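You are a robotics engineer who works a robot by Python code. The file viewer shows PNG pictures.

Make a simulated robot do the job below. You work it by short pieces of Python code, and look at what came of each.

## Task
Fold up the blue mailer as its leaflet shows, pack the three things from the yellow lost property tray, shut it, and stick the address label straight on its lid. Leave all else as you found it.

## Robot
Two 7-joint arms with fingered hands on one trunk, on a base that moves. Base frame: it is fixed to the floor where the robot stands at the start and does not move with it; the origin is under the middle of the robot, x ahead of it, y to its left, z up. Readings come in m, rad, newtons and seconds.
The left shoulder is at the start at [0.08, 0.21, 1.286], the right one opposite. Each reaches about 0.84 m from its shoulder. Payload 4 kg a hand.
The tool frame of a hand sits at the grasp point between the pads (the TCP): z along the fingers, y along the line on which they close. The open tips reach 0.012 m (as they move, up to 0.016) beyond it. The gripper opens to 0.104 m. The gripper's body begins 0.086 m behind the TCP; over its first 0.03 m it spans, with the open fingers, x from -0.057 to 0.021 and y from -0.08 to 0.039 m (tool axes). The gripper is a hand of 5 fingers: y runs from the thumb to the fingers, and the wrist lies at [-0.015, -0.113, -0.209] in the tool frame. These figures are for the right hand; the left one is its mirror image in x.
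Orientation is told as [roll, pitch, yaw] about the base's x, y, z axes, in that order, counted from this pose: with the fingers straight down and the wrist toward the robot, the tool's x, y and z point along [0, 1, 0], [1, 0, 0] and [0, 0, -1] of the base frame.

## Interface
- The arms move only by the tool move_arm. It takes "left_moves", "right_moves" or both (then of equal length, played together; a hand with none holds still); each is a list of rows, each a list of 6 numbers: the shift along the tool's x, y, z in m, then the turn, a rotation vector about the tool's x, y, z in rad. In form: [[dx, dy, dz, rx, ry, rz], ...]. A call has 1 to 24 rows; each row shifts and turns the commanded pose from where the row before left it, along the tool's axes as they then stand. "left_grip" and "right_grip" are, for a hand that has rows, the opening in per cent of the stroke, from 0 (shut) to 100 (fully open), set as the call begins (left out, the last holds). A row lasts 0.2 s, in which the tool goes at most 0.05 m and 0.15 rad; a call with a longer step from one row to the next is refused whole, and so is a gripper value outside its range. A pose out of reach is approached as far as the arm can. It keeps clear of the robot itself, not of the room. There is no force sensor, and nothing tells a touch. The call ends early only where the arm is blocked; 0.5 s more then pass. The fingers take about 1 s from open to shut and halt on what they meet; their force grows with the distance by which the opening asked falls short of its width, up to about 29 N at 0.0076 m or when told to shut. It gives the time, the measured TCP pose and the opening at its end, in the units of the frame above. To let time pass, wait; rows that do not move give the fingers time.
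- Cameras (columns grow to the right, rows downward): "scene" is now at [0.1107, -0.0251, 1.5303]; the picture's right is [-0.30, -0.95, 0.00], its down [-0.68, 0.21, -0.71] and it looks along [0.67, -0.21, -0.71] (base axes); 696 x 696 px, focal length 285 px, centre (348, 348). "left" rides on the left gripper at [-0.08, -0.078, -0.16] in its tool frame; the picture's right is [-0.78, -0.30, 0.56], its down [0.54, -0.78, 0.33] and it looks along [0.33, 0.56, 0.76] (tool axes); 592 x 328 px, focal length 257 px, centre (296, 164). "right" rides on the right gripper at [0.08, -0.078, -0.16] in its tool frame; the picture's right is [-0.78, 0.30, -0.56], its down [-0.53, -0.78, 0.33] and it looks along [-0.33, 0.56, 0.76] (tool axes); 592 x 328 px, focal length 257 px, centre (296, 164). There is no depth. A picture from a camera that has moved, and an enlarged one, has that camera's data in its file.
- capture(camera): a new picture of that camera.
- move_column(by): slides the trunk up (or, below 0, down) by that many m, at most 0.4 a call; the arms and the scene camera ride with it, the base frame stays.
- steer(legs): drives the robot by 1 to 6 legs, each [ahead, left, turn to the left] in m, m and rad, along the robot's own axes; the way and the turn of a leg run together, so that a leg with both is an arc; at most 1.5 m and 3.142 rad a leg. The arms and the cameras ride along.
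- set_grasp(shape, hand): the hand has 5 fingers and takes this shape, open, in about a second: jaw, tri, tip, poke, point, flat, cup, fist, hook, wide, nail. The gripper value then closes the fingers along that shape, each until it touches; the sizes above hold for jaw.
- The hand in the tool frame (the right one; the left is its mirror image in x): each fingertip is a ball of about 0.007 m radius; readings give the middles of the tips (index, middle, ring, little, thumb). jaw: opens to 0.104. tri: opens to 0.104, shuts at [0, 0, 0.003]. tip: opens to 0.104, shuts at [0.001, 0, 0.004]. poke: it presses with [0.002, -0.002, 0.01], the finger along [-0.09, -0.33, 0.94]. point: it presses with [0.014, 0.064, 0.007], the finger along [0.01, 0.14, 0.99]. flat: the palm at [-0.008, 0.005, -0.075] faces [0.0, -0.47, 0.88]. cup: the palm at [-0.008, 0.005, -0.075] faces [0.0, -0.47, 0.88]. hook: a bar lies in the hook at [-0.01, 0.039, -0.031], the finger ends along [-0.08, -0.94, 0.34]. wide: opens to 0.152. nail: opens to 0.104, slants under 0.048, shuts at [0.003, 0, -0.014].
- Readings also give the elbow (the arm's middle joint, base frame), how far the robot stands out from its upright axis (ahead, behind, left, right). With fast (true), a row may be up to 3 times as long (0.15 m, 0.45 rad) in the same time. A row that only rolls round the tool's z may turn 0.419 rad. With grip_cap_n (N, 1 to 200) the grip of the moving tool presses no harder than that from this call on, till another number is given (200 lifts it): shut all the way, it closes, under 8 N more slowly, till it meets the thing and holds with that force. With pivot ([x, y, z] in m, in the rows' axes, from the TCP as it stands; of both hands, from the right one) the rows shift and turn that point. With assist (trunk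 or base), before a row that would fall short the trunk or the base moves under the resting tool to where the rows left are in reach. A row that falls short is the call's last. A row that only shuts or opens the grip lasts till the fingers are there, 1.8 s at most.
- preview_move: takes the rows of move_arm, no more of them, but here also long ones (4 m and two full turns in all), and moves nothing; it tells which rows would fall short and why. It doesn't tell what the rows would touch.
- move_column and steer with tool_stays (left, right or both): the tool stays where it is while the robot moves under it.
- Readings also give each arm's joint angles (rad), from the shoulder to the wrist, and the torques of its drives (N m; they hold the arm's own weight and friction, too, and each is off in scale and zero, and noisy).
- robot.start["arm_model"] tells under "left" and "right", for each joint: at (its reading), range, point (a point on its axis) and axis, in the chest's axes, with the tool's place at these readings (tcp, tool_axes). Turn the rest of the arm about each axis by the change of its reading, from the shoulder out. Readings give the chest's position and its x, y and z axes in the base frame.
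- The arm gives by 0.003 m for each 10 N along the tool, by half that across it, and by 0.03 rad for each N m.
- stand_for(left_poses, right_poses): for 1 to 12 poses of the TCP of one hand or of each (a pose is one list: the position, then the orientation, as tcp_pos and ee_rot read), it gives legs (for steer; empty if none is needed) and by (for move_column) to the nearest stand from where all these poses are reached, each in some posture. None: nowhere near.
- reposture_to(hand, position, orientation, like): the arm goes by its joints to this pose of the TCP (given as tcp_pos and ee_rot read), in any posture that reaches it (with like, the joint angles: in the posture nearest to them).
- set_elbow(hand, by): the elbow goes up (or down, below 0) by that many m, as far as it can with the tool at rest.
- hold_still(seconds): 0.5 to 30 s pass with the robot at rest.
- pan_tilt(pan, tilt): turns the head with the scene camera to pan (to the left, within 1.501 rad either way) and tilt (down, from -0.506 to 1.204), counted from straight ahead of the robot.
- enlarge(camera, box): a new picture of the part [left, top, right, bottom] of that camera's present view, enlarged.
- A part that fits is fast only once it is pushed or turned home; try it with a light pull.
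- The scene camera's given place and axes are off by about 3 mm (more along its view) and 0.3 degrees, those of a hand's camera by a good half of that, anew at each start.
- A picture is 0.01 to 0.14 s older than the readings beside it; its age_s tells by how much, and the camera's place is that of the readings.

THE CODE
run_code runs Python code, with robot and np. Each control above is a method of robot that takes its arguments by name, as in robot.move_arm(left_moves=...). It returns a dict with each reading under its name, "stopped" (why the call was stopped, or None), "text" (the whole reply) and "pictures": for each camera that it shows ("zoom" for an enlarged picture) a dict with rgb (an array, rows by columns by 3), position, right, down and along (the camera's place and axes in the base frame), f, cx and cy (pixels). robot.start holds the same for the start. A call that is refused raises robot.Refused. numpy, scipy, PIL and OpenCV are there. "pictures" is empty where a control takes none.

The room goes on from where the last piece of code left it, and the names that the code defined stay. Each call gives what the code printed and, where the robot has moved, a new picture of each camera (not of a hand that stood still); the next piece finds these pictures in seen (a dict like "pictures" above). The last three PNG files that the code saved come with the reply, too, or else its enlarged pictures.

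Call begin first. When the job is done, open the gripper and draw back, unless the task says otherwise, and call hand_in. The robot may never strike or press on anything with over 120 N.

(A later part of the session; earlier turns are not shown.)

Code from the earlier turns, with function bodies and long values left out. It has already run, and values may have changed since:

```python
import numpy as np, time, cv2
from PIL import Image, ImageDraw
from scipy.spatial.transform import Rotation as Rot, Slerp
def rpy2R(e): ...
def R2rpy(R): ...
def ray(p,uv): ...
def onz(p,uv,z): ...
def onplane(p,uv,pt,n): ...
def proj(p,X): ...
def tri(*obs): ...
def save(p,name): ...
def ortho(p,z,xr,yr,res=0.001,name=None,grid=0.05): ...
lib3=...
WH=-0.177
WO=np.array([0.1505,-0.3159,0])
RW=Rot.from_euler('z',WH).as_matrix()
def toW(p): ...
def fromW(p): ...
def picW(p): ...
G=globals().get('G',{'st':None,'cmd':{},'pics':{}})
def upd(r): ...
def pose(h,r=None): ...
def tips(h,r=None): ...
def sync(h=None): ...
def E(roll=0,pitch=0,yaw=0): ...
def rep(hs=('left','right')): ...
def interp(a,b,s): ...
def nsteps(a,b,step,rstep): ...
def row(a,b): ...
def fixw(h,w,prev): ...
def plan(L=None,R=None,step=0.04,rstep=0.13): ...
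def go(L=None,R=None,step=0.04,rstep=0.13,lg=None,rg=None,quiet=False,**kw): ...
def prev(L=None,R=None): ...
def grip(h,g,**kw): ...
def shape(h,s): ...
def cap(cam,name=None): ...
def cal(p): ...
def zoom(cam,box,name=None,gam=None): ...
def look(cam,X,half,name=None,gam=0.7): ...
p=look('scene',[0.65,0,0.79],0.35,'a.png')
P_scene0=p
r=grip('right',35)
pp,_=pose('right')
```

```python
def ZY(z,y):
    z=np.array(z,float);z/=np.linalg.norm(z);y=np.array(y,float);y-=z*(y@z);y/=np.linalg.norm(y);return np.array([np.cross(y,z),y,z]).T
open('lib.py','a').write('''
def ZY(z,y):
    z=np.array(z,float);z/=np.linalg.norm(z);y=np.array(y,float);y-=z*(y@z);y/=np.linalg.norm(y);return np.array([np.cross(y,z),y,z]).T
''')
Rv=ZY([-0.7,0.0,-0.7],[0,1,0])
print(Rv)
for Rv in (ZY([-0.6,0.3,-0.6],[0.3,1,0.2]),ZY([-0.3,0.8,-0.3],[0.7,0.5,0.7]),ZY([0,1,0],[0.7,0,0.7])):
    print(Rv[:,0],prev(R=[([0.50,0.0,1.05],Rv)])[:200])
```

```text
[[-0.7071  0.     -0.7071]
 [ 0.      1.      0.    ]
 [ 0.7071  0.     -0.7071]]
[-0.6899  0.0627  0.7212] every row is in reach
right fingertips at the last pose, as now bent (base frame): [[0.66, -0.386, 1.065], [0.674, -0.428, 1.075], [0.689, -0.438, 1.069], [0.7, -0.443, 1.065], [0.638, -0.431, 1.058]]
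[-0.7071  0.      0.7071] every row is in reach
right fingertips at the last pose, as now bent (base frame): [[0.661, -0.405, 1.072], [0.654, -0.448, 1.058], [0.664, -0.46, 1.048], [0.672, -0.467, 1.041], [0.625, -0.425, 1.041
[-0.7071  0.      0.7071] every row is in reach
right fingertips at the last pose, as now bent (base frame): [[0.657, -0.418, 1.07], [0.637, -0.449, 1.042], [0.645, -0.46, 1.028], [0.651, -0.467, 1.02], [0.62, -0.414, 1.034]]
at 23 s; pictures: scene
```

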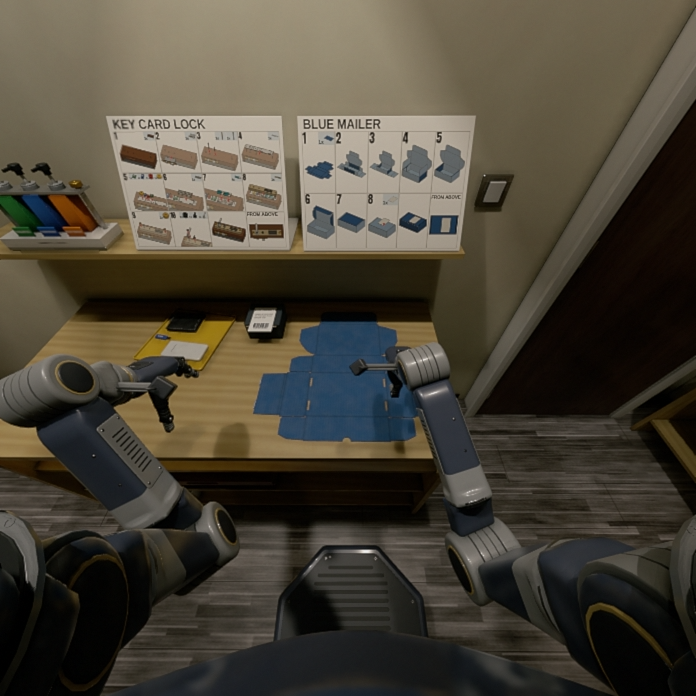

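```python
Rv=ZY([0,1,0],[0.7,0,0.7])
go(R=[([0.50,0.0,1.10],Rv)])
def toolview(cam,h,half=0.13,cen=(0,-0.02,-0.06),res=0.0005):
    pp,R=pose(h); p=look(cam,pp+R@np.array(cen),half*1.15,None)
    ys=np.arange(cen[1]+half,cen[1]-half,-res); zs=np.arange(cen[2]-half,cen[2]+half,res)
    Y,Z=np.meshgrid(ys,zs,indexing='ij'); P=pp+Y[...,None]*R[:,1]+Z[...,None]*R[:,2]
    uv=proj(p,P).astype(np.float32)-0.5
    im=cv2.remap(np.asarray(p['rgb']).astype(np.uint8),uv[...,0],uv[...,1],cv2.INTER_CUBIC)
    im=(255*(im/255.)**0.55).astype(np.uint8); ov=im.copy()
    for y in np.arange(-0.2,0.2,0.02):
        r_=int(round((ys[0]-y)/res)); cv2.line(ov,(0,r_),(2000,r_),(255,255,255),1); cv2.putText(im,'%.2f'%y,(2,r_-2),0,0.35,(255,255,0),1)
    for z in np.arange(-0.3,0.2,0.02):
        c=int(round((z-zs[0])/res)); cv2.line(ov,(c,0),(c,2000),(255,255,255),1); cv2.putText(im,'%.2f'%z,(c,10),0,0.35,(255,255,0),1)
    im=(0.8*im+0.2*ov).astype(np.uint8)
    for t in G['st'][h+'_fingertips']:
        cv2.circle(im,(int((t[2]-zs[0])/res),int((ys[0]-t[1])/res)),int(0.007/res),(255,0,0),1)
    return im
ims=[]
for s,g in (('nail',35),('nail',0),('jaw',100),('jaw',0),('tip',30),('poke',100),('point',100),('flat',100),('hook',100)):
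    if G['st']['right_shape']!=s: shape('right',s)
    r=grip('right',g); im=toolview('scene','right',0.11,(0,0.0,-0.07)); cv2.putText(im,s+str(g),(200,40),0,0.7,(255,0,0),2); ims.append(im[:440,:440]); print(s,g,r['right_fingertips'])
Image.fromarray(np.vstack([np.hstack(ims[i*3:i*3+3]) for i in range(3)])).save('a.png')
```

```text
right p [0.4979 0.0008 1.0996] rpy [ 90.1 -44.9  -0.1] err mm [-2.1  0.8 -0.4] deg 0.2 gap 0.0364 nail q [-0.07  0.22  0.08  1.35  2.04 -1.14 -0.89]
nail 35 [[0.001, 0.0246, -0.0135], [-0.0089, -0.0043, -0.0468], [-0.0245, -0.0065, -0.0566], [-0.0356, -0.0084, -0.0621], [0.0012, -0.0255, -0.0144]]
nail 0 [[0.0038, 0.0055, -0.0129], [-0.0076, -0.0037, -0.0464], [-0.0245, -0.0065, -0.0566], [-0.0356, -0.0084, -0.0621], [0.0038, -0.0066, -0.0146]]
jaw 100 [[0.0053, 0.0588, 0.0026], [-0.0107, 0.059, 0.0041], [-0.0275, 0.0585, -0.0001], [-0.0431, 0.057, -0.0185], [0.0002, -0.0592, 0.0021]]
jaw 0 [[0.0058, 0.0036, 0.0042], [-0.0111, 0.0027, 0.004], [-0.0272, 0.0042, 0.0001], [-0.0438, 0.043, -0.0123], [0.0, -0.0068, 0.0042]]
tip 30 [[0.0005, 0.0215, 0.0036], [-0.0088, -0.0034, -0.0468], [-0.0252, -0.0075, -0.0558], [-0.0374, -0.0084, -0.0619], [-0.0002, -0.0218, 0.0027]]
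poke 100 [[0.0023, -0.0004, 0.0028], [-0.0094, -0.0036, -0.0464], [-0.025, -0.0066, -0.0552], [-0.0385, -0.0075, -0.062], [0.007, -0.0027, -0.0409]]
point 100 [[0.0141, 0.0589, 0.0025], [-0.0095, -0.0067, -0.0576], [-0.0248, -0.0097, -0.0625], [-0.0374, -0.0097, -0.0672], [0.0169, 0.0308, -0.0268]]
flat 100 [[0.0109, 0.0943, -0.0207], [-0.0103, 0.1066, -0.0202], [-0.0332, 0.0967, -0.0246], [-0.0552, 0.0752, -0.0368], [0.0416, 0.0566, -0.0472]]
hook 100 [[0.0076, 0.0331, -0.0167], [-0.0104, 0.0365, -0.0096], [-0.0275, 0.0307, -0.0158], [-0.0472, 0.0211, -0.0303], [0.0492, 0.0484, -0.0413]]
at 45 s; pictures: scene, right, a.png
```

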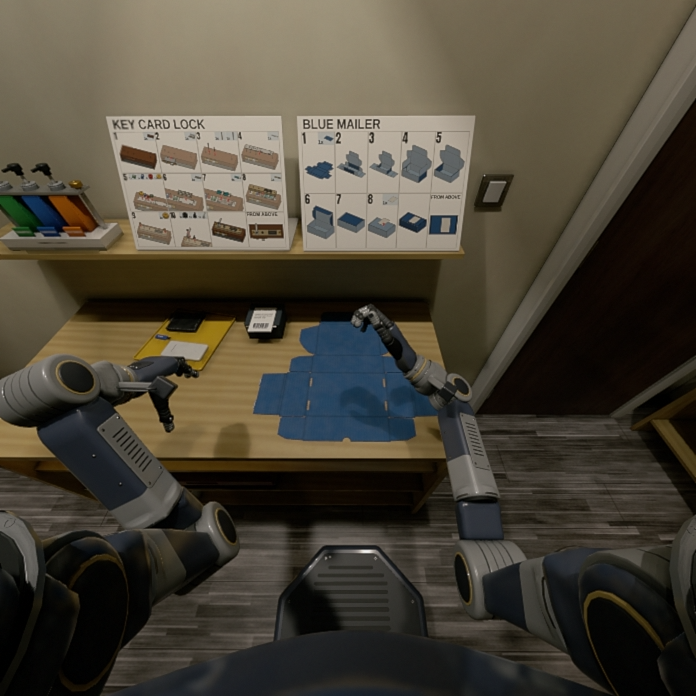

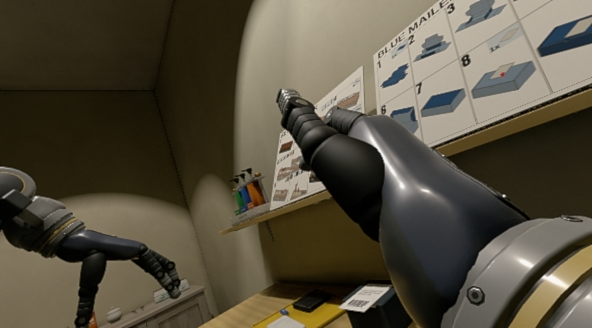

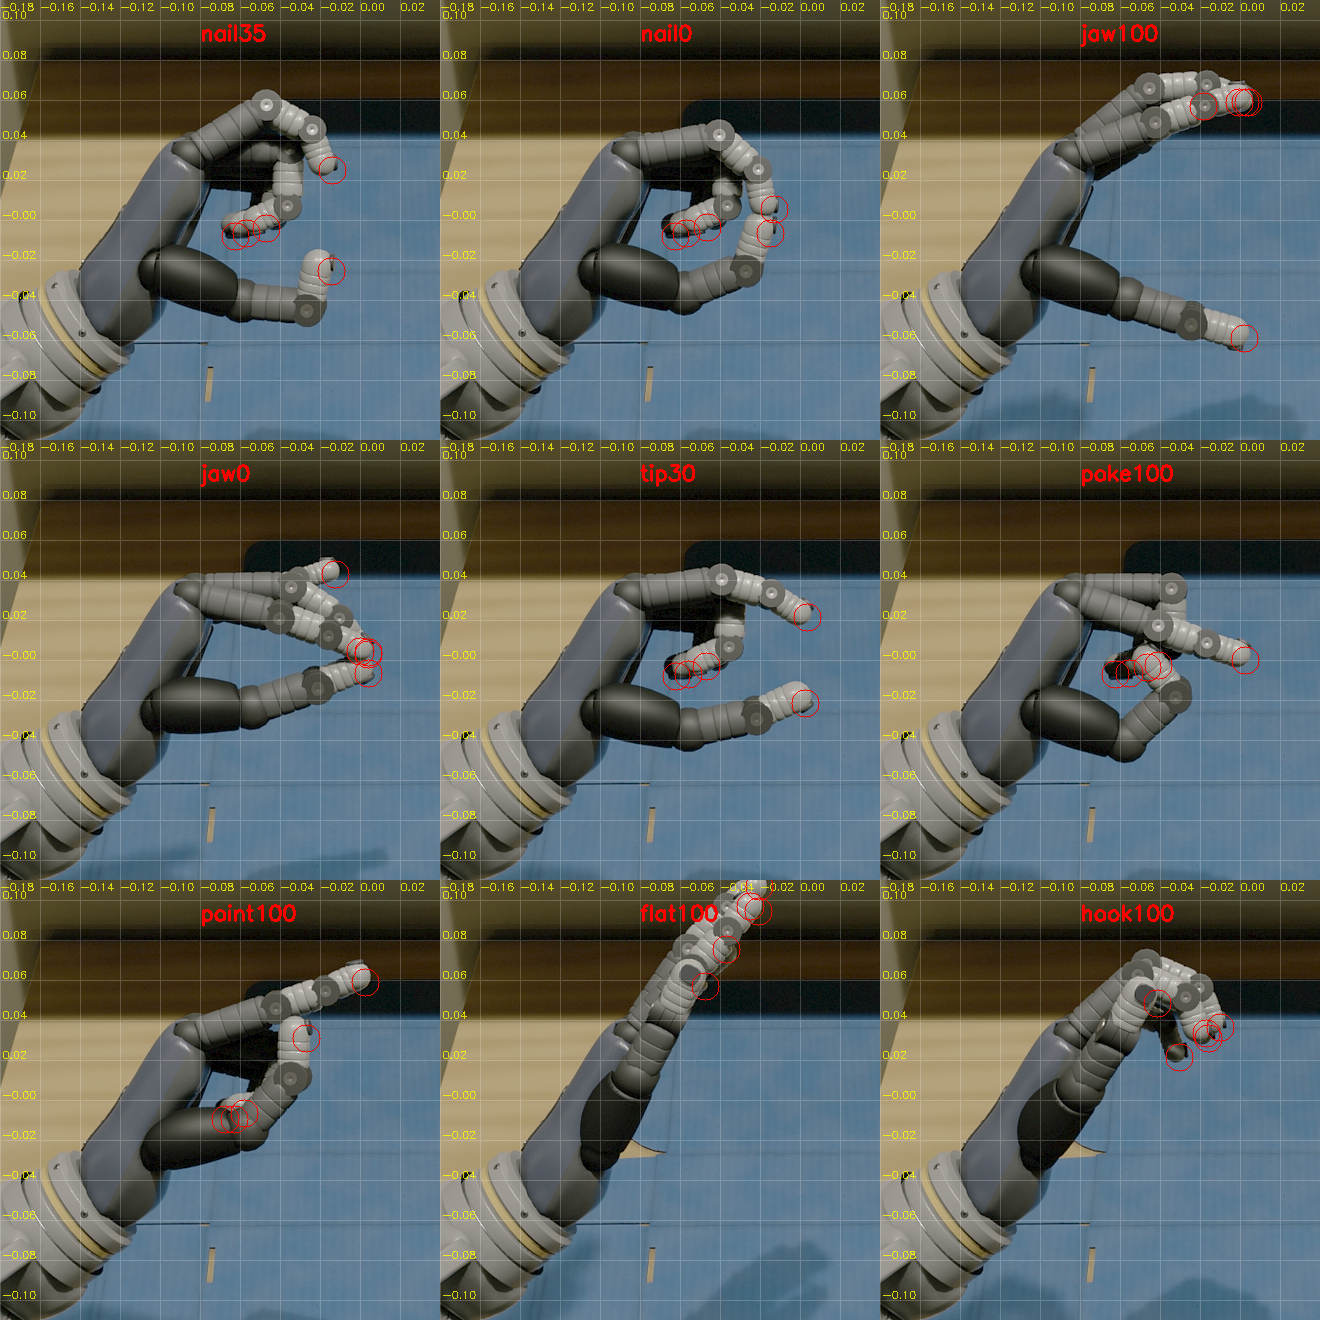

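```python
shape('right','nail'); grip('right',35)
go(R=[([0.40,0.0,1.22],Rv)])
pp,R=pose('right')
p=look('scene',pp+R@[0,0,-0.02],0.06,'a.png',0.5)
print(proj(p,tips('right')), p['f'])
```

```text
right p [ 0.3985 -0.0006  1.2216] rpy [ 89.9 -44.7  -0.1] err mm [-1.5 -0.6  1.6] deg 0.3 gap 0.0356 nail q [-0.07  0.01  0.06  2.    1.82 -0.96 -0.42]
[[312.911  206.3712]
 [501.4676 371.1377]
 [539.2821 387.2995]
 [559.6188 385.2738]
 [320.5354 507.6958]] 2419.8
at 49 s; pictures: scene, right, a.png
```

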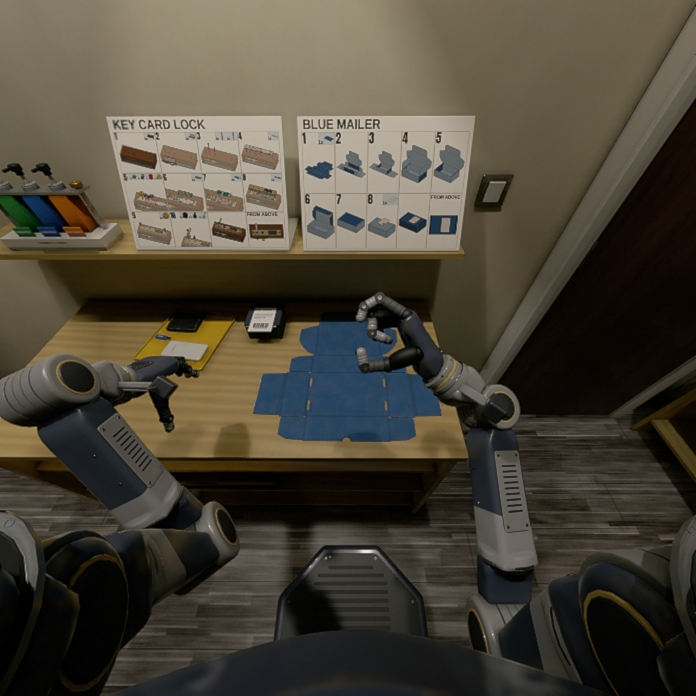

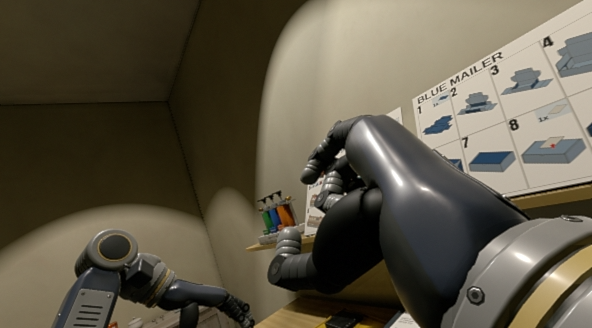

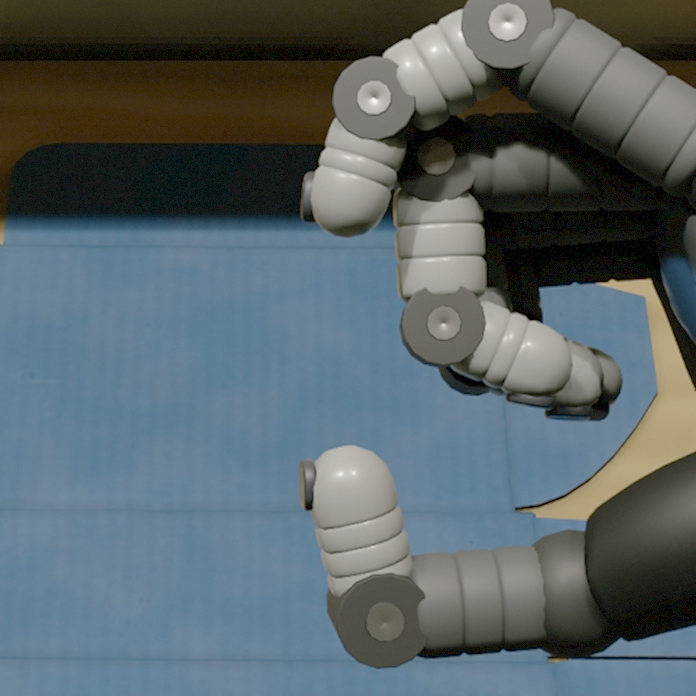

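```python
TIPOBS=[(p,tips('right')[0],(352,196)),(p,tips('right')[4],(355,486))]
LM={'s1':(0.613,0.1135),'s2':(0.533,0.1145),'s3':(0.610,-0.1125),'s4':(0.531,-0.1115),'notch':(0.428,0.003),'fl':(0.443,0.19),'fr':(0.438,-0.185),'l1':(0.504,0.27),'l2':(0.644,0.268),'r1':(0.498,-0.267),'r2':(0.639,-0.269),'bl':(0.705,0.186),'br':(0.70,-0.189),'dl':(0.842,0.168),'dr':(0.838,-0.175)}
VIEWS=[]
def collect(cam):
    p=cap(cam); H,Wd=p['rgb'].shape[:2]; out={}
    for k,v in LM.items():
        X=np.array([*v,0.792]); uv=proj(p,X)
        if (X-p['position'])@p['along']>0.05 and 15<uv[0]<Wd-15 and 15<uv[1]<H-15:
            d=(X-p['position'])@p['along']; hp=max(0.04*p['f']/d,20); hx=hp*Wd/H
            cx=np.clip(uv[0],hx,Wd-hx); cy=np.clip(uv[1],hp,H-hp)
            out[k]=zoom(cam,[cx-hx,cy-hp,cx+hx,cy+hp])
    VIEWS.append((cam,out)); return len(out)
shape('right','poke'); shape('left','poke')
go(R=[([0.45,-0.33,1.02],E(0,0,0))],quiet=True)
print(collect('scene'),collect('right'),collect('left'))
go(R=[([0.55,-0.25,0.90],E(0,0,0))],L=[([0.55,0.25,0.90],E(0,0,0))],quiet=True)
print(collect('right'),collect('left'))
go(R=[([0.55,-0.18,0.95],E(0,0,50))],L=[([0.55,0.18,0.95],E(0,0,-50))],quiet=True)
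print(collect('right'),collect('left'))
go(R=[([0.48,-0.22,0.93],E(0,0,-25))],L=[([0.48,0.22,0.93],E(0,0,25))],quiet=True)
print(collect('right'),collect('left'))
go(R=[([0.52,-0.06,0.87],E(40,0,20))],L=[([0.52,0.14,0.87],E(-40,0,-20))],quiet=False)
print(collect('right'),collect('left'))
p1=look('scene',tips('right')[0],0.05,'a.png'); print(proj(p1,tips('right')[0]))
p2=look('scene',tips('left')[0],0.05,'b.png'); print(proj(p2,tips('left')[0]))
TT=[tips('right')[0],tips('left')[0]]
```

```text
15 7 7
6 6
11 11
6 6
left p [0.5204 0.1404 0.8693] rpy [-40.    0.  -20.1] err mm [ 0.4  0.4 -0.7] deg 0.1 gap 0.0001 poke q [ 0.14  0.4   0.2   1.18  0.83 -1.42 -0.51]
right p [ 0.5192 -0.0578  0.8695] rpy [40.   0.  19.8] err mm [-0.8  2.2 -0.5] deg 0.2 gap 0.0 poke q [ 0.08  0.34 -0.02  1.25  0.86 -1.22 -0.31]
12 13
[347.3325 350.9266]
[343.6534 346.0633]
at 66 s; pictures: scene, right, left, a.png, b.png
```

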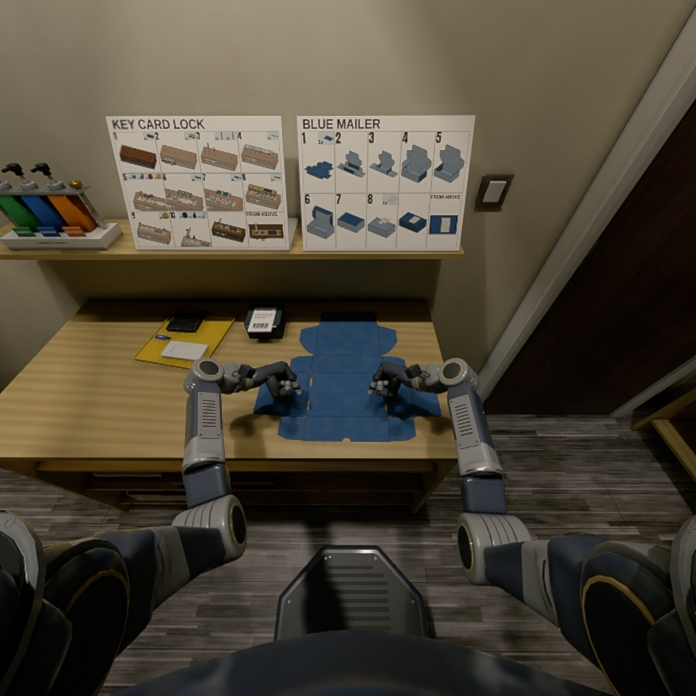

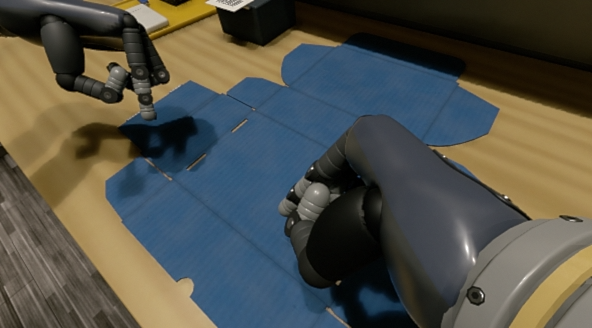

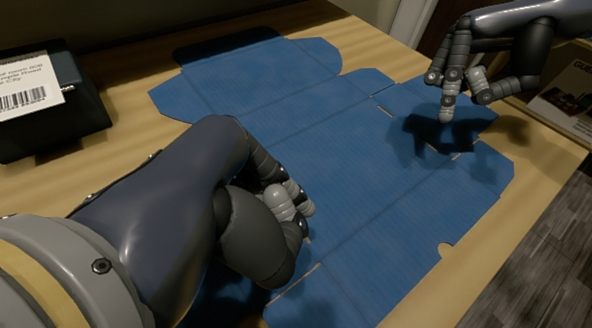

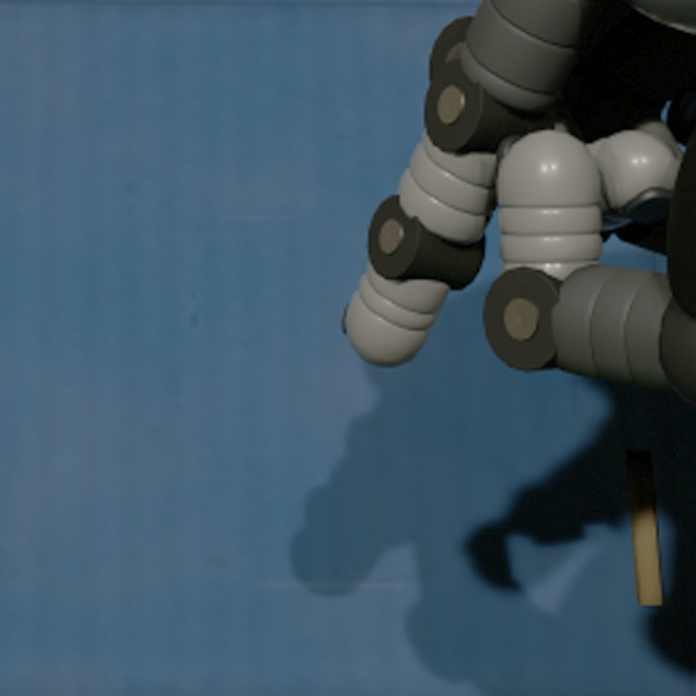

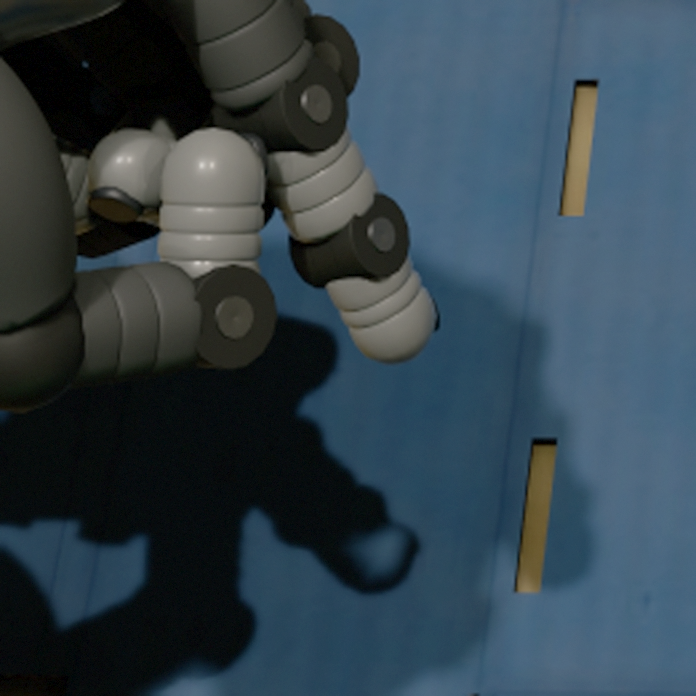

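```python
TIPOBS+=[(p1,TT[0],(389,324)),(p2,TT[1],(392,320))]
def patch(p,v,half=0.018,res=0.0003,z=0.792):
    xs=v[0]-np.arange(-half,half,res); ys=v[1]-np.arange(-half,half,res)
    X,Y=np.meshgrid(xs,ys,indexing='ij'); uv=proj(p,np.stack([X,Y,np.full_like(X,z)],-1)).astype(np.float32)-0.5
    im=cv2.remap(np.asarray(p['rgb']).astype(np.float32),uv[...,0],uv[...,1],cv2.INTER_LINEAR)
    b=(im[...,2]-im[...,0])/(im[...,2]+im[...,0]+10)
    return cv2.GaussianBlur(np.clip(b,-0.25,0.2),(0,0),2),im
ref={k:patch(VIEWS[0][1][k],LM[k],0.012)[0] for k in VIEWS[0][1]}
OBS=[]
for i,(cam,d) in enumerate(VIEWS):
    for k,p in d.items():
        b,_=patch(p,LM[k],0.024)
        m=cv2.matchTemplate(b,ref[k],cv2.TM_CCOEFF_NORMED); _,mx,_,loc=cv2.minMaxLoc(m)
        off=-(np.array([loc[1],loc[0]])-40)*0.0003
        if mx>0.93:
            X=np.array([LM[k][0]+off[0],LM[k][1]+off[1],0.792]); OBS.append((cam,p,k,proj(p,X)))
        print(i,cam,k,round(mx,2),(off*1000).round(1),end=' | ')
    print()
from scipy.optimize import least_squares
def applycal(p,c):
    q=dict(p); B=np.array([p['right'],p['down'],p['along']]).T
    q['position']=p['position']+B@c[:3]; B2=B@Rot.from_rotvec(c[3:]).as_matrix()
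    q['right'],q['down'],q['along']=B2.T; return q
keys=list(LM); cams=['scene','left','right']
def resid(x):
    C={c:x[6*i:6*i+6] for i,c in enumerate(cams)}; z=x[18]; P={k:np.array([*x[19+2*i:21+2*i],z]) for i,k in enumerate(keys)}
    out=[]
    for cam,p,k,uv in OBS:
        q=applycal(p,C[cam]); d=(P[k]-q['position'])@q['along']; out+=list((proj(q,P[k])-uv)*d/q['f']/0.0007)
    for p,X,uv in TIPOBS:
        q=applycal(p,C['scene']); d=(X-q['position'])@q['along']; out+=list((proj(q,X)-uv)*d/q['f']/0.001)
    for c in cams:
        s=1 if c=='scene' else 0.6; out+=list(C[c]/np.array([.003,.003,.005,.005,.005,.005])/s)
    return np.array(out)
x0=np.r_[np.zeros(18),0.792,np.array([LM[k] for k in keys]).ravel()]
sol=least_squares(resid,x0,loss='soft_l1',x_scale=0.001)
x=sol.x; print(x[:18].reshape(3,6)*1000, x[18], np.sqrt(np.mean(sol.fun**2)), sol.fun[-26:-18])
print({k:(x[19+2*i:21+2*i]).round(4).tolist() for i,k in enumerate(keys)})
```

```text
0 scene s1 1.0 [0. 0.] | 0 scene s2 1.0 [0. 0.] | 0 scene s3 1.0 [0. 0.] | 0 scene s4 1.0 [-0.3  0. ] | 0 scene notch 1.0 [0. 0.] | 0 scene fl 1.0 [0. 0.] | 0 scene fr 1.0 [0. 0.] | 0 scene l1 1.0 [0. 0.] | 0 scene l2 1.0 [0. 0.] | 0 scene r1 1.0 [0. 0.] | 0 scene r2 1.0 [0. 0.] | 0 scene bl 1.0 [0. 0.] | 0 scene br 1.0 [0. 0.] | 0 scene dl 1.0 [0. 0.] | 0 scene dr 1.0 [0. 0.] | 
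1 right s3 1.0 [-3.6  3. ] | 1 right s4 1.0 [-3.6  2.7] | 1 right fr 1.0 [1.8 3.3] | 1 right r1 1.0 [0.6 5.1] | 1 right r2 1.0 [-1.5  5.7] | 1 right br 1.0 [-2.4  4.5] | 1 right dr 1.0 [-4.2  4.8] | 
2 left s1 1.0 [-6.  11.4] | 2 left s2 1.0 [-4.5 11.4] | 2 left fl 1.0 [-3.6 10.5] | 2 left l1 1.0 [-4.8  9.3] | 2 left l2 1.0 [-7.2  9.3] | 2 left bl 1.0 [-8.4 10.2] | 2 left dl 1.0 [-11.4  10.5] | 
3 right s3 1.0 [-1.5  3.9] | 3 right s4 1.0 [-3.3  3.6] | 3 right r1 1.0 [1.8 8.4] | 3 right r2 1.0 [-3.  9.] | 3 right br 1.0 [-4.8  6.9] | 3 right dr 1.0 [-8.4  6.9] | 
4 left s1 1.0 [-8.1 10.5] | 4 left s2 1.0 [-1.5 10.2] | 4 left l1 1.0 [-1.5  6.6] | 4 left l2 1.0 [-5.4  6.3] | 4 left bl 1.0 [-7.5  8.4] | 4 left dl 1.0 [-12.    8.7] | 
5 right s1 0.98 [-3.  3.] | 5 right s2 0.98 [-0.9  3. ] | 5 right s3 1.0 [-6.6  6.3] | 5 right s4 1.0 [-2.1  6. ] | 5 right notch 1.0 [0.3 4.2] | 5 right fr 1.0 [0.  7.2] | 5 right r2 1.0 [-4.8  9.6] | 5 right bl 1.0 [-3.9  3. ] | 5 right br 0.38 [ 8.7 12. ] | 5 right dl 1.0 [-6.6  3.3] | 5 right dr 0.78 [  2.1 -11.1] | 
6 left s1 1.0 [-6.3  9.3] | 6 left s2 1.0 [-4.8  9.3] | 6 left s3 0.48 [-5.1 12. ] | 6 left s4 0.57 [-3.9 12. ] | 6 left notch 1.0 [-2.1 11.4] | 6 left fl 1.0 [-1.8  7.8] | 6 left l2 1.0 [-7.2  5.7] | 6 left bl 0.71 [-12. -12.] | 6 left br 0.84 [-12.  12.] | 6 left dl 0.62 [-8.7 12. ] | 6 left dr 0.69 [-12.  12.] | 
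7 right s3 1.0 [-6.   5.7] | 7 right s4 1.0 [-1.5  5.4] | 7 right fr 1.0 [1.2 6.9] | 7 right r1 1.0 [-0.6  9.3] | 7 right r2 1.0 [-4.2  9.6] | 7 right br 1.0 [-5.7  7.8] | 
8 left s1 1.0 [-5.7  9. ] | 8 left s2 1.0 [-1.8  9. ] | 8 left fl 1.0 [0.6 7.2] | 8 left l1 1.0 [-1.5  5.1] | 8 left l2 1.0 [-5.7  4.8] | 8 left bl 1.0 [-7.5  6.9] | 
9 right s1 0.97 [-2.7  1.5] | 9 right s2 0.98 [1.5 1.2] | 9 right s3 0.12 [-12.   -0.3] | 9 right s4 0.28 [10.2  0.3] | 9 right notch 0.99 [4.2 3.6] | 9 right fl 1.0 [ 4.5 -0.3] | 9 right l1 1.0 [ 3.3 -2.1] | 9 right l2 1.0 [-0.6 -0.9] | 9 right bl 1.0 [-2.4  0.6] | 9 right br 0.73 [-2.7 12. ] | 9 right dl 1.0 [-5.4  1.5] | 9 right dr 1.0 [-8.4  9.3] | 
10 left s1 0.38 [3.9 8.1] | 10 left s2 0.46 [-7.8  9.6] | 10 left s3 0.0 [12.   0.3] | 10 left s4 0.34 [  7.5 -10.5] | 10 left notch 0.98 [-0.3 12. ] | 10 left fr 0.75 [ 1.8 12. ] | 10 left l2 0.49 [-12. -12.] | 10 left r1 0.57 [-3. 12.] | 10 left r2 0.48 [-1.2 -1.2] | 10 left bl 0.74 [12. -9.] | 10 left br 0.68 [-12.  12.] | 10 left dl 0.88 [-12.    7.2] | 10 left dr 0.53 [-12.  12.] | 
[[-4.7537  0.5087 -2.6455 -5.3693 -3.0657  2.3504]
 [-0.7192  0.4212 -1.9034 -0.3778 -2.5546  2.5184]
 [ 0.6722  1.2384 -2.2017 -5.0347 -3.8334 -0.9998]] 0.7819881006845678 0.9467517212768316 [-0.8643 -0.766  -0.0195  0.8953  0.1839 -0.7473 -0.0668 -0.5332]
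{'s1': [0.6128, 0.1226], 's2': [0.5329, 0.1238], 's3': [0.6082, -0.106], 's4': [0.5283, -0.1049], 'notch': [0.426, 0.0102], 'fl': [0.442, 0.2005], 'fr': [0.4359, -0.1798], 'l1': [0.5036, 0.2819], 'l2': [0.6451, 0.2794], 'r1': [0.4969, -0.2624], 'r2': [0.6386, -0.2641], 'bl': [0.7064, 0.1962], 'br': [0.7001, -0.183], 'dl': [0.8443, 0.1777], 'dr': [0.8392, -0.1686]}
at 66 s; pictures: none, as the robot has not moved
```

```python
CAL={c:x[6*i:6*i+6].copy() for i,c in enumerate(cams)}
LM2={k:x[19+2*i:21+2*i].copy() for i,k in enumerate(keys)}; zz=x[18]
ref={k:patch(applycal(VIEWS[0][1][k],CAL['scene']),LM2[k],0.012,z=zz)[0] for k in VIEWS[0][1]}
OBS=[]
for i,(cam,d) in enumerate(VIEWS):
    for k,p in d.items():
        q=applycal(p,CAL[cam]); b,_=patch(q,LM2[k],0.018,z=zz)
        m=cv2.matchTemplate(b,ref[k],cv2.TM_CCOEFF_NORMED); _,mx,_,loc=cv2.minMaxLoc(m)
        off=-(np.array([loc[1],loc[0]])-20)*0.0003
        if mx>0.96:
            X=np.array([LM2[k][0]+off[0],LM2[k][1]+off[1],zz]); OBS.append((cam,p,k,proj(q,X)))
            print(k,(off*1000).round(1),end=' ')
    print(cam)
sol=least_squares(resid,x,loss='soft_l1',x_scale=0.001)
x=sol.x; print(x[:18].reshape(3,6)*1000, x[18], np.sqrt(np.mean(sol.fun**2)), sol.fun[-26:-18])
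CAL={c:x[6*i:6*i+6].copy() for i,c in enumerate(cams)}
lib4='''
CAL=%s
def applycal(p,c):
    q=dict(p); B=np.array([p['right'],p['down'],p['along']]).T
    q['position']=p['position']+B@c[:3]; B2=B@Rot.from_rotvec(c[3:]).as_matrix()
    q['right'],q['down'],q['along']=B2.T; return q
def cal(p): return applycal(p,np.array(CAL[p['cam']]))
'''%repr({k:v.round(5).tolist() for k,v in CAL.items()})
open('lib.py','a').write(lib4); exec(lib4)
ortho(cal(P_scene0),0.783,(0.36,0.97),(-0.33,0.33),0.0006,'a.png',0.02)
look('left',[0.47,-0.05,0.783],0.03,'b.png')
look('right',[0.80,0.32,0.83],0.09,'c.png');
```

```text
s1 [0. 0.] s2 [0. 0.] s3 [0. 0.] s4 [0. 0.] notch [0. 0.] fl [0. 0.] fr [0. 0.] l1 [0. 0.] l2 [0. 0.] r1 [0. 0.] r2 [0. 0.] bl [0. 0.] br [0. 0.] dl [0. 0.] dr [0. 0.] scene
s3 [-0.6  0. ] s4 [-1.5  0. ] fr [ 1.2 -0.3] r1 [1.2 0. ] r2 [1.2 0. ] br [1.2 0. ] dr [ 0.6 -0.3] right
s1 [1.2 0. ] s2 [0.6 0. ] fl [-0.3  0. ] l1 [0. 0.] l2 [0. 0.] bl [-0.3  0. ] dl [-0.3 -0.3] left
s3 [ 3.  -0.6] s4 [ 1.8 -0.6] r1 [ 0.6 -0.3] r2 [0.  0.3] br [-0.3  0. ] dr [-0.6  0.3] right
s1 [-3.6  0.3] s2 [-5.7  0.3] l1 [-0.6  0.9] l2 [0.  0.6] bl [0.  0.3] dl [0. 0.] left
s1 [-3.3 -0.3] s2 [ 0.6 -0.3] s3 [-2.1 -0.9] s4 [-0.6 -0.9] notch [-0.6 -0.3] fr [-0.3 -1.2] r2 [-0.3 -1.2] bl [-0.3 -0.3] dl [-0.6 -0.9] right
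s1 [ 1.2 -0.9] s2 [-5.7 -0.6] s3 [ 0.3 -1.2] s4 [ 1.5 -1.2] notch [-0.6 -0.9] fl [-0.3 -0.6] l2 [ 0.3 -0.9] br [-0.9 -1.5] dr [-0.9 -1.5] left
s3 [-2.7  0.9] s4 [1.8 0.6] fr [-0.6  0.6] r1 [-0.9  0.9] r2 [-1.2  1.2] br [-1.2  0.9] right
s1 [-3.3  0.6] s2 [0.6 0.6] fl [0.3 0.6] l1 [0.3 0.3] l2 [0.  0.3] bl [-0.3  0.3] left
s1 [ 2.4 -0.3] s2 [ 1.2 -0.3] notch [ 1.8 -0.6] fl [1.2 0.3] l1 [1.5 0.3] l2 [1.2 0.9] bl [1.5 0.6] dl [1.5 0.9] dr [1.2 0.6] right
s3 [ 2.1 -0.6] s4 [-3.9 -0.6] notch [ 0.  -0.6] fr [-0.3 -0.3] r1 [-0.6  0. ] br [-1.2 -0.6] dl [-0.3 -1.2] dr [-1.5 -0.9] left
[[-4.9919 -0.0509 -2.9236 -6.1322 -2.2884  3.1009]
 [-0.3708  0.0611 -1.7753 -1.0935 -2.9216  2.1391]
 [ 0.516   2.4392 -2.336  -4.1506 -3.3795 -0.1028]] 0.7818505981764712 1.476619664467232 [-0.9926 -0.5119 -0.115   1.1125 -0.1116 -0.8827 -0.2853 -0.5029]
at 66 s; pictures: a.png, b.png, c.png
```

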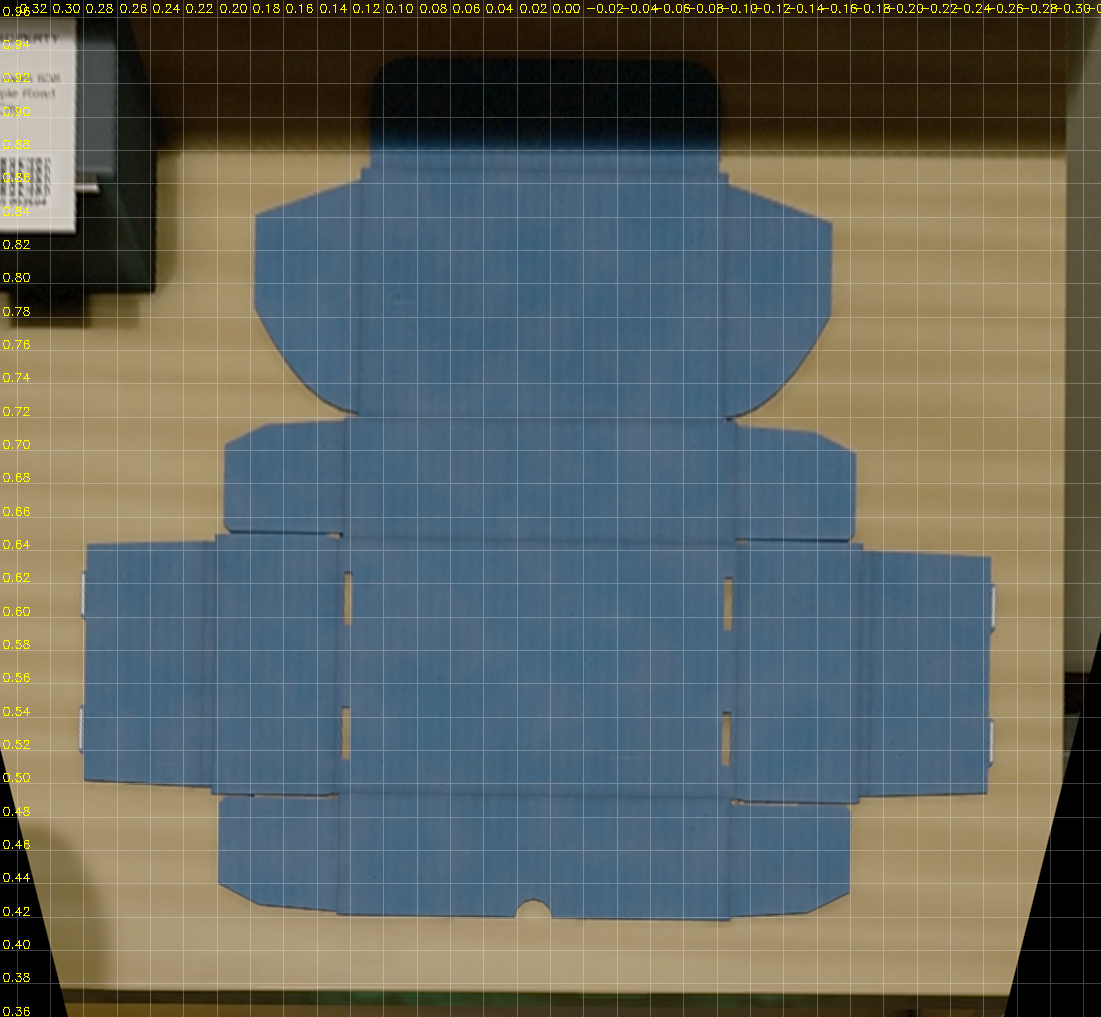

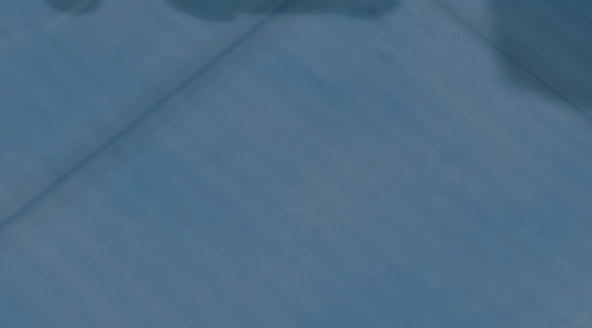

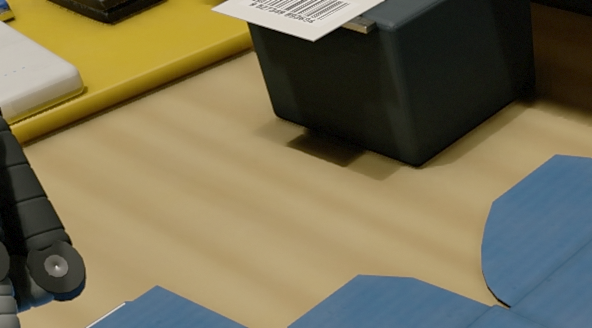

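```python
OBS=[o for o in OBS if o[2][0]!='s']
sol=least_squares(resid,x,loss='soft_l1',x_scale=0.001)
x=sol.x; print(x[:18].reshape(3,6)*1000, x[18], np.sqrt(np.mean(sol.fun**2)))
CAL={c:x[6*i:6*i+6].round(5).tolist() for i,c in enumerate(cams)}
lib5='CAL=%r\n'%CAL+r'''
AM=robot.start['arm_model']
def fk(h,q):
    m=AM[h]; R=np.eye(3); t=np.zeros(3); pts=[];axs=[]
    for i in range(7):
        a=np.array(m['axis'][i]);a/=np.linalg.norm(a); p=np.array(m['point'][i])
        pts.append(R@p+t); axs.append(R@a)
        Ri=Rot.from_rotvec(a*(q[i]-m['at'][i])).as_matrix()
        t=t+R@(p-Ri@p); R=R@Ri
    return R@np.array(m['tcp'])+t, R@np.array(m['tool_axes']).T, np.array(pts), np.array(axs)
def chest(r=None):
    r=r or G['st']; return toW(r['chest position']), RW.T@np.array(r['chest axes']).T
def jac(h,r=None):
    r=r or G['st']; p,R,pts,axs=fk(h,r[h+'_joint angles']); c,C=chest(r)
    return np.vstack([C@np.cross(axs,p-pts).T, C@axs.T])
def force(h,r0,r=None):
    r=r or G['st']; d=np.array(r[h+'_joint torques'])-np.array(r0[h+'_joint torques'])
    J=jac(h,r)[:3]; w=np.array([1,1,1,1,3,3,3.])
    return np.linalg.lstsq(J.T*w[:,None],d*w,rcond=None)[0]
def still(s=0.5): return upd(robot.hold_still(seconds=s))
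'''
open('lib.py','a').write(lib5); exec(lib5)
for h in ('left','right'):
    p_,R_,_,_=fk(h,G['st'][h+'_joint angles']); c,C=chest(); print(c+C@p_,pose(h)[0])
go(R=[([0.45,-0.2,0.92],E(0,0,0))],quiet=True)
shape('left','tri'); grip('left',60)
go(L=[([0.59,0.06,0.86],E(0,0,-60)),([0.59,0.06,0.805],None)])
r0=G['st']; print(tips('left'))
for z in (0.800,0.797,0.795,0.793,0.791,0.789):
    go(L=[[0.59,0.06,z]],quiet=True); print(z,pose('left')[0],tips('left')[[0,1,4],2],force('left',r0).round(1))
```

```text
[[-4.8576  0.1667 -3.1378 -5.8606 -2.6767  2.9588]
 [-0.4475  0.3919 -2.3283 -0.8414 -3.4094  1.6031]
 [ 0.7326  2.0592 -2.7595 -4.8592 -4.1264 -0.6148]] 0.7820538675635491 0.8023479358887187
[0.5189 0.1394 0.8708] [0.5204 0.1404 0.8693]
[ 0.518  -0.0575  0.871 ] [ 0.5192 -0.0578  0.8695]
left p [0.5893 0.0617 0.8049] rpy [  0.2   0.1 -59.8] err mm [-0.7  1.7 -0.1] deg 0.3 gap 0.0617 tri q [-0.05  0.65 -0.09  0.8   0.63 -1.09 -1.11]
[[0.6003 0.0254 0.8012]
 [0.6162 0.0335 0.8004]
 [0.6077 0.08   0.8597]
 [0.6159 0.0864 0.8675]
 [0.5696 0.0959 0.8019]]
0.8 [0.5905 0.0606 0.8004] [0.7967 0.7959 0.7974] [ 0.6 -0.1  0.1]
0.797 [0.5913 0.0608 0.7981] [0.7944 0.7936 0.7951] [ 0.5 -0.2  0.4]
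0.795 [0.5913 0.0605 0.797 ] [0.7933 0.7925 0.794 ] [ 0.6 -0.3  0.3]
0.793 [0.5914 0.0602 0.7968] [0.7932 0.7924 0.7938] [ 1.3 -0.6 -2.3]
0.791 [0.5918 0.0603 0.7945] [0.7911 0.7903 0.7911] [ 1.7 -0.4 -5.4]
0.789 [0.5919 0.0603 0.7947] [0.7904 0.7904 0.7913] [ 2.4 -0.2 -9.5]
at 77 s; pictures: scene, right, left
```

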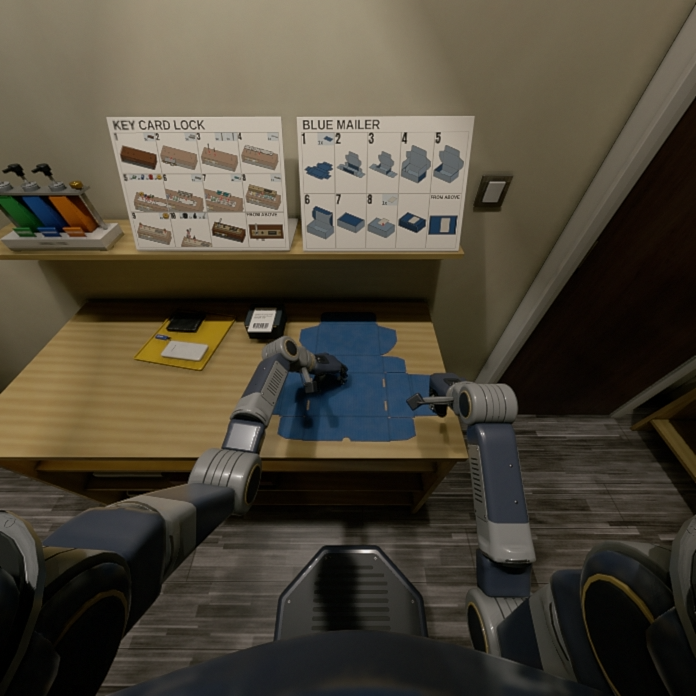

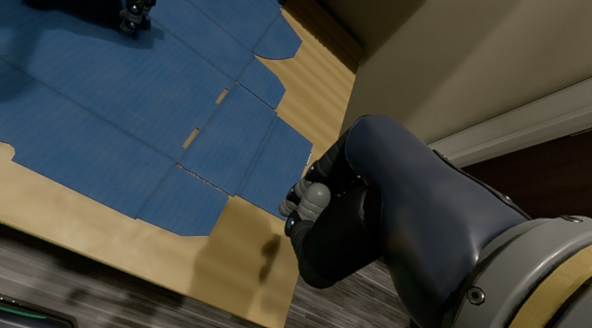

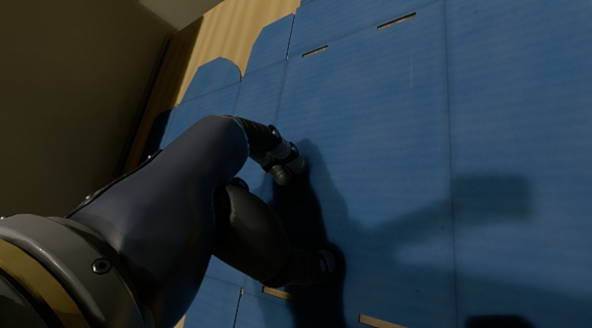

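```python
shape('right','nail'); grip('right',42)
print(G['st']['right_fingertips'])
Rn=E(0,-4,0)
th=np.array(G['st']['right_fingertips'][4])
def at(pt,R,off): return (np.array(pt,float)-R@np.array(off,float),R)
open('lib.py','a').write('''
def at(pt,R,off): return (np.array(pt,float)-R@np.array(off,float),R)
''')
go(R=[at([0.405,-0.05,0.86],Rn,th),at([0.405,-0.05,0.80],Rn,th)])
r0=G['st']
for z in (0.796,0.793,0.791,0.789,0.788):
    go(R=[at([0.405,-0.05,z],Rn,th)],quiet=True); f=force('right',r0); print(z,tips('right')[[0,4]].ravel(),f.round(1))
    if f[2]<-2: break
look('left',[0.42,-0.05,0.79],0.04,'a.png'); look('right',[0.42,-0.05,0.79],0.04,'b.png');
```

```text
[[0.0014, 0.0288, -0.0141], [-0.0089, -0.0032, -0.0468], [-0.0251, -0.0075, -0.0556], [-0.0362, -0.0084, -0.0622], [0.0005, -0.03, -0.0153]]
right p [ 0.4336 -0.0486  0.7845] rpy [-0.  -3.8 -0.2] err mm [-2.4  1.9 -2.3] deg 0.3 gap 0.0424 nail q [-0.19 -0.04 -0.37  1.54 -0.47 -0.92  0.74]
0.796 [ 0.4641 -0.0476  0.7984  0.4054 -0.0482  0.7957] [0.4 0.2 0.1]
0.793 [ 0.4632 -0.0478  0.7957  0.4045 -0.0485  0.793 ] [ 0.8  0.1 -0.2]
0.791 [ 0.4622 -0.0482  0.7927  0.4034 -0.0489  0.79  ] [0.1 0.  0.1]
0.789 [ 0.4623 -0.0477  0.7923  0.4036 -0.0484  0.7896] [ 0.8  0.4 -0.1]
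0.788 [ 0.462  -0.0478  0.7917  0.4033 -0.0485  0.789 ] [-0.8 -0.4 -0.7]
at 85 s; pictures: scene, right, left, a.png, b.png
```

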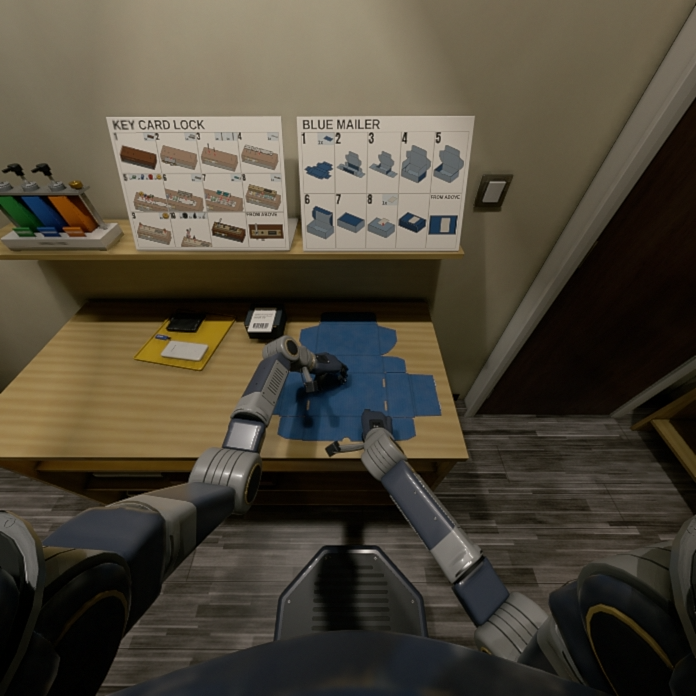

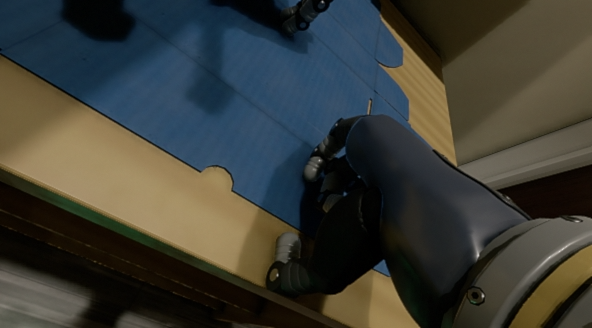

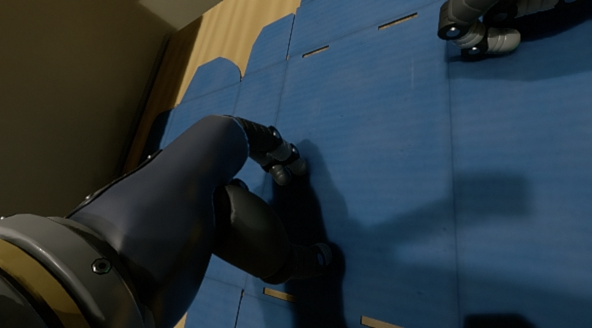

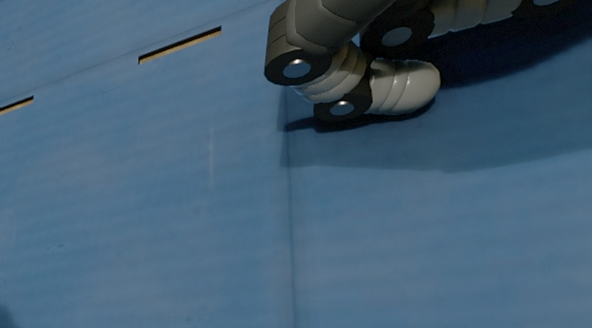

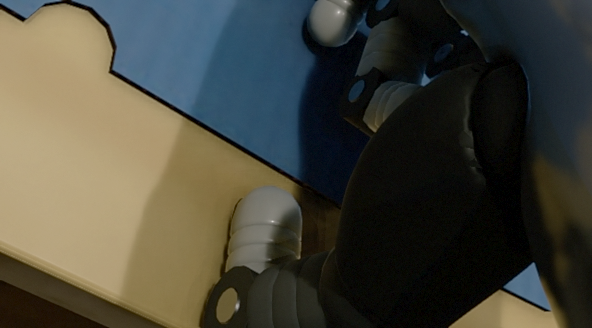

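```python
Rn=E(0,-6,0)
go(R=[at([0.405,-0.05,0.7865],Rn,th)],quiet=True);print(tips('right')[[0,4]].ravel(),force('right',r0).round(1))
for xx in (0.410,0.414,0.417,0.420,0.423):
    go(R=[at([xx,-0.05,0.7865],Rn,th)],quiet=True); f=force('right',r0); print(xx,tips('right')[[0,4]].ravel(),f.round(1))
    if f[0]>5: break
look('right',[0.42,-0.05,0.79],0.04,'b.png');
```

```text
[ 0.4639 -0.0471  0.7934  0.4056 -0.0485  0.7886] [-1.2  1.2 -2.4]
0.41 [ 0.4665 -0.0478  0.793   0.4081 -0.0489  0.7878] [ 1.9  0.7 -3.5]
0.414 [ 0.4717 -0.0466  0.7928  0.4134 -0.0459  0.7867] [ 0.7  0.6 -2.3]
0.417 [ 0.4734 -0.0468  0.7934  0.4146 -0.047   0.7879] [ 3.7 -0.2 -3.5]
0.42 [ 0.4759 -0.0471  0.7938  0.4172 -0.0474  0.7885] [ 7.3  1.4 -5. ]
at 88 s; pictures: scene, right, b.png
```

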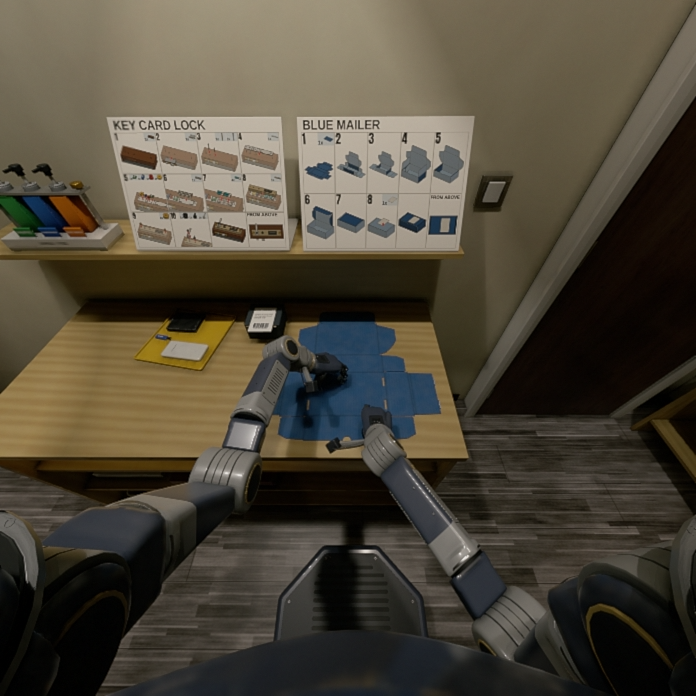

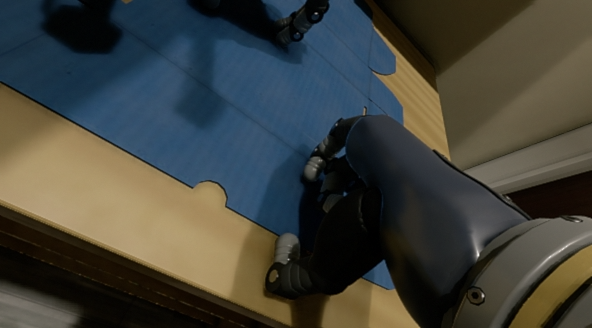

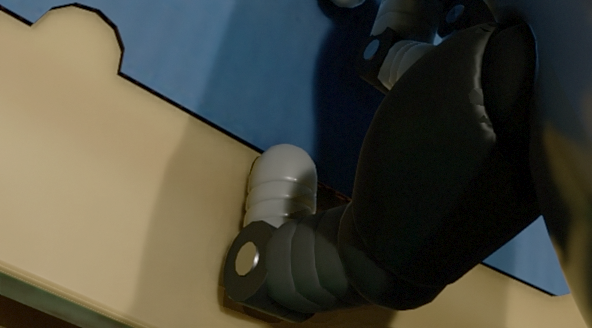

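```python
for xx,z in ((0.420,0.790),(0.420,0.794),(0.4205,0.799),(0.4215,0.805)):
    go(R=[at([xx,-0.05,z],Rn,th)],quiet=True); f=force('right',r0); print(xx,z,tips('right')[[0,4]].ravel(),f.round(1))
look('right',[0.42,-0.03,0.79],0.05,'b.png');
```

```text
0.42 0.79 [ 0.4766 -0.0476  0.7932  0.4178 -0.0478  0.7878] [ 5.   0.9 -0.8]
0.42 0.794 [ 0.4775 -0.0479  0.7991  0.4187 -0.0481  0.7935] [ 5.4  0.8 -0.6]
0.4205 0.799 [ 0.4783 -0.0477  0.8041  0.4204 -0.0474  0.7994] [ 1.4  0.5 -0.4]
0.4215 0.805 [ 0.4796 -0.0488  0.8099  0.4213 -0.0494  0.8047] [1.  0.3 0.1]
at 90 s; pictures: scene, right, b.png
```

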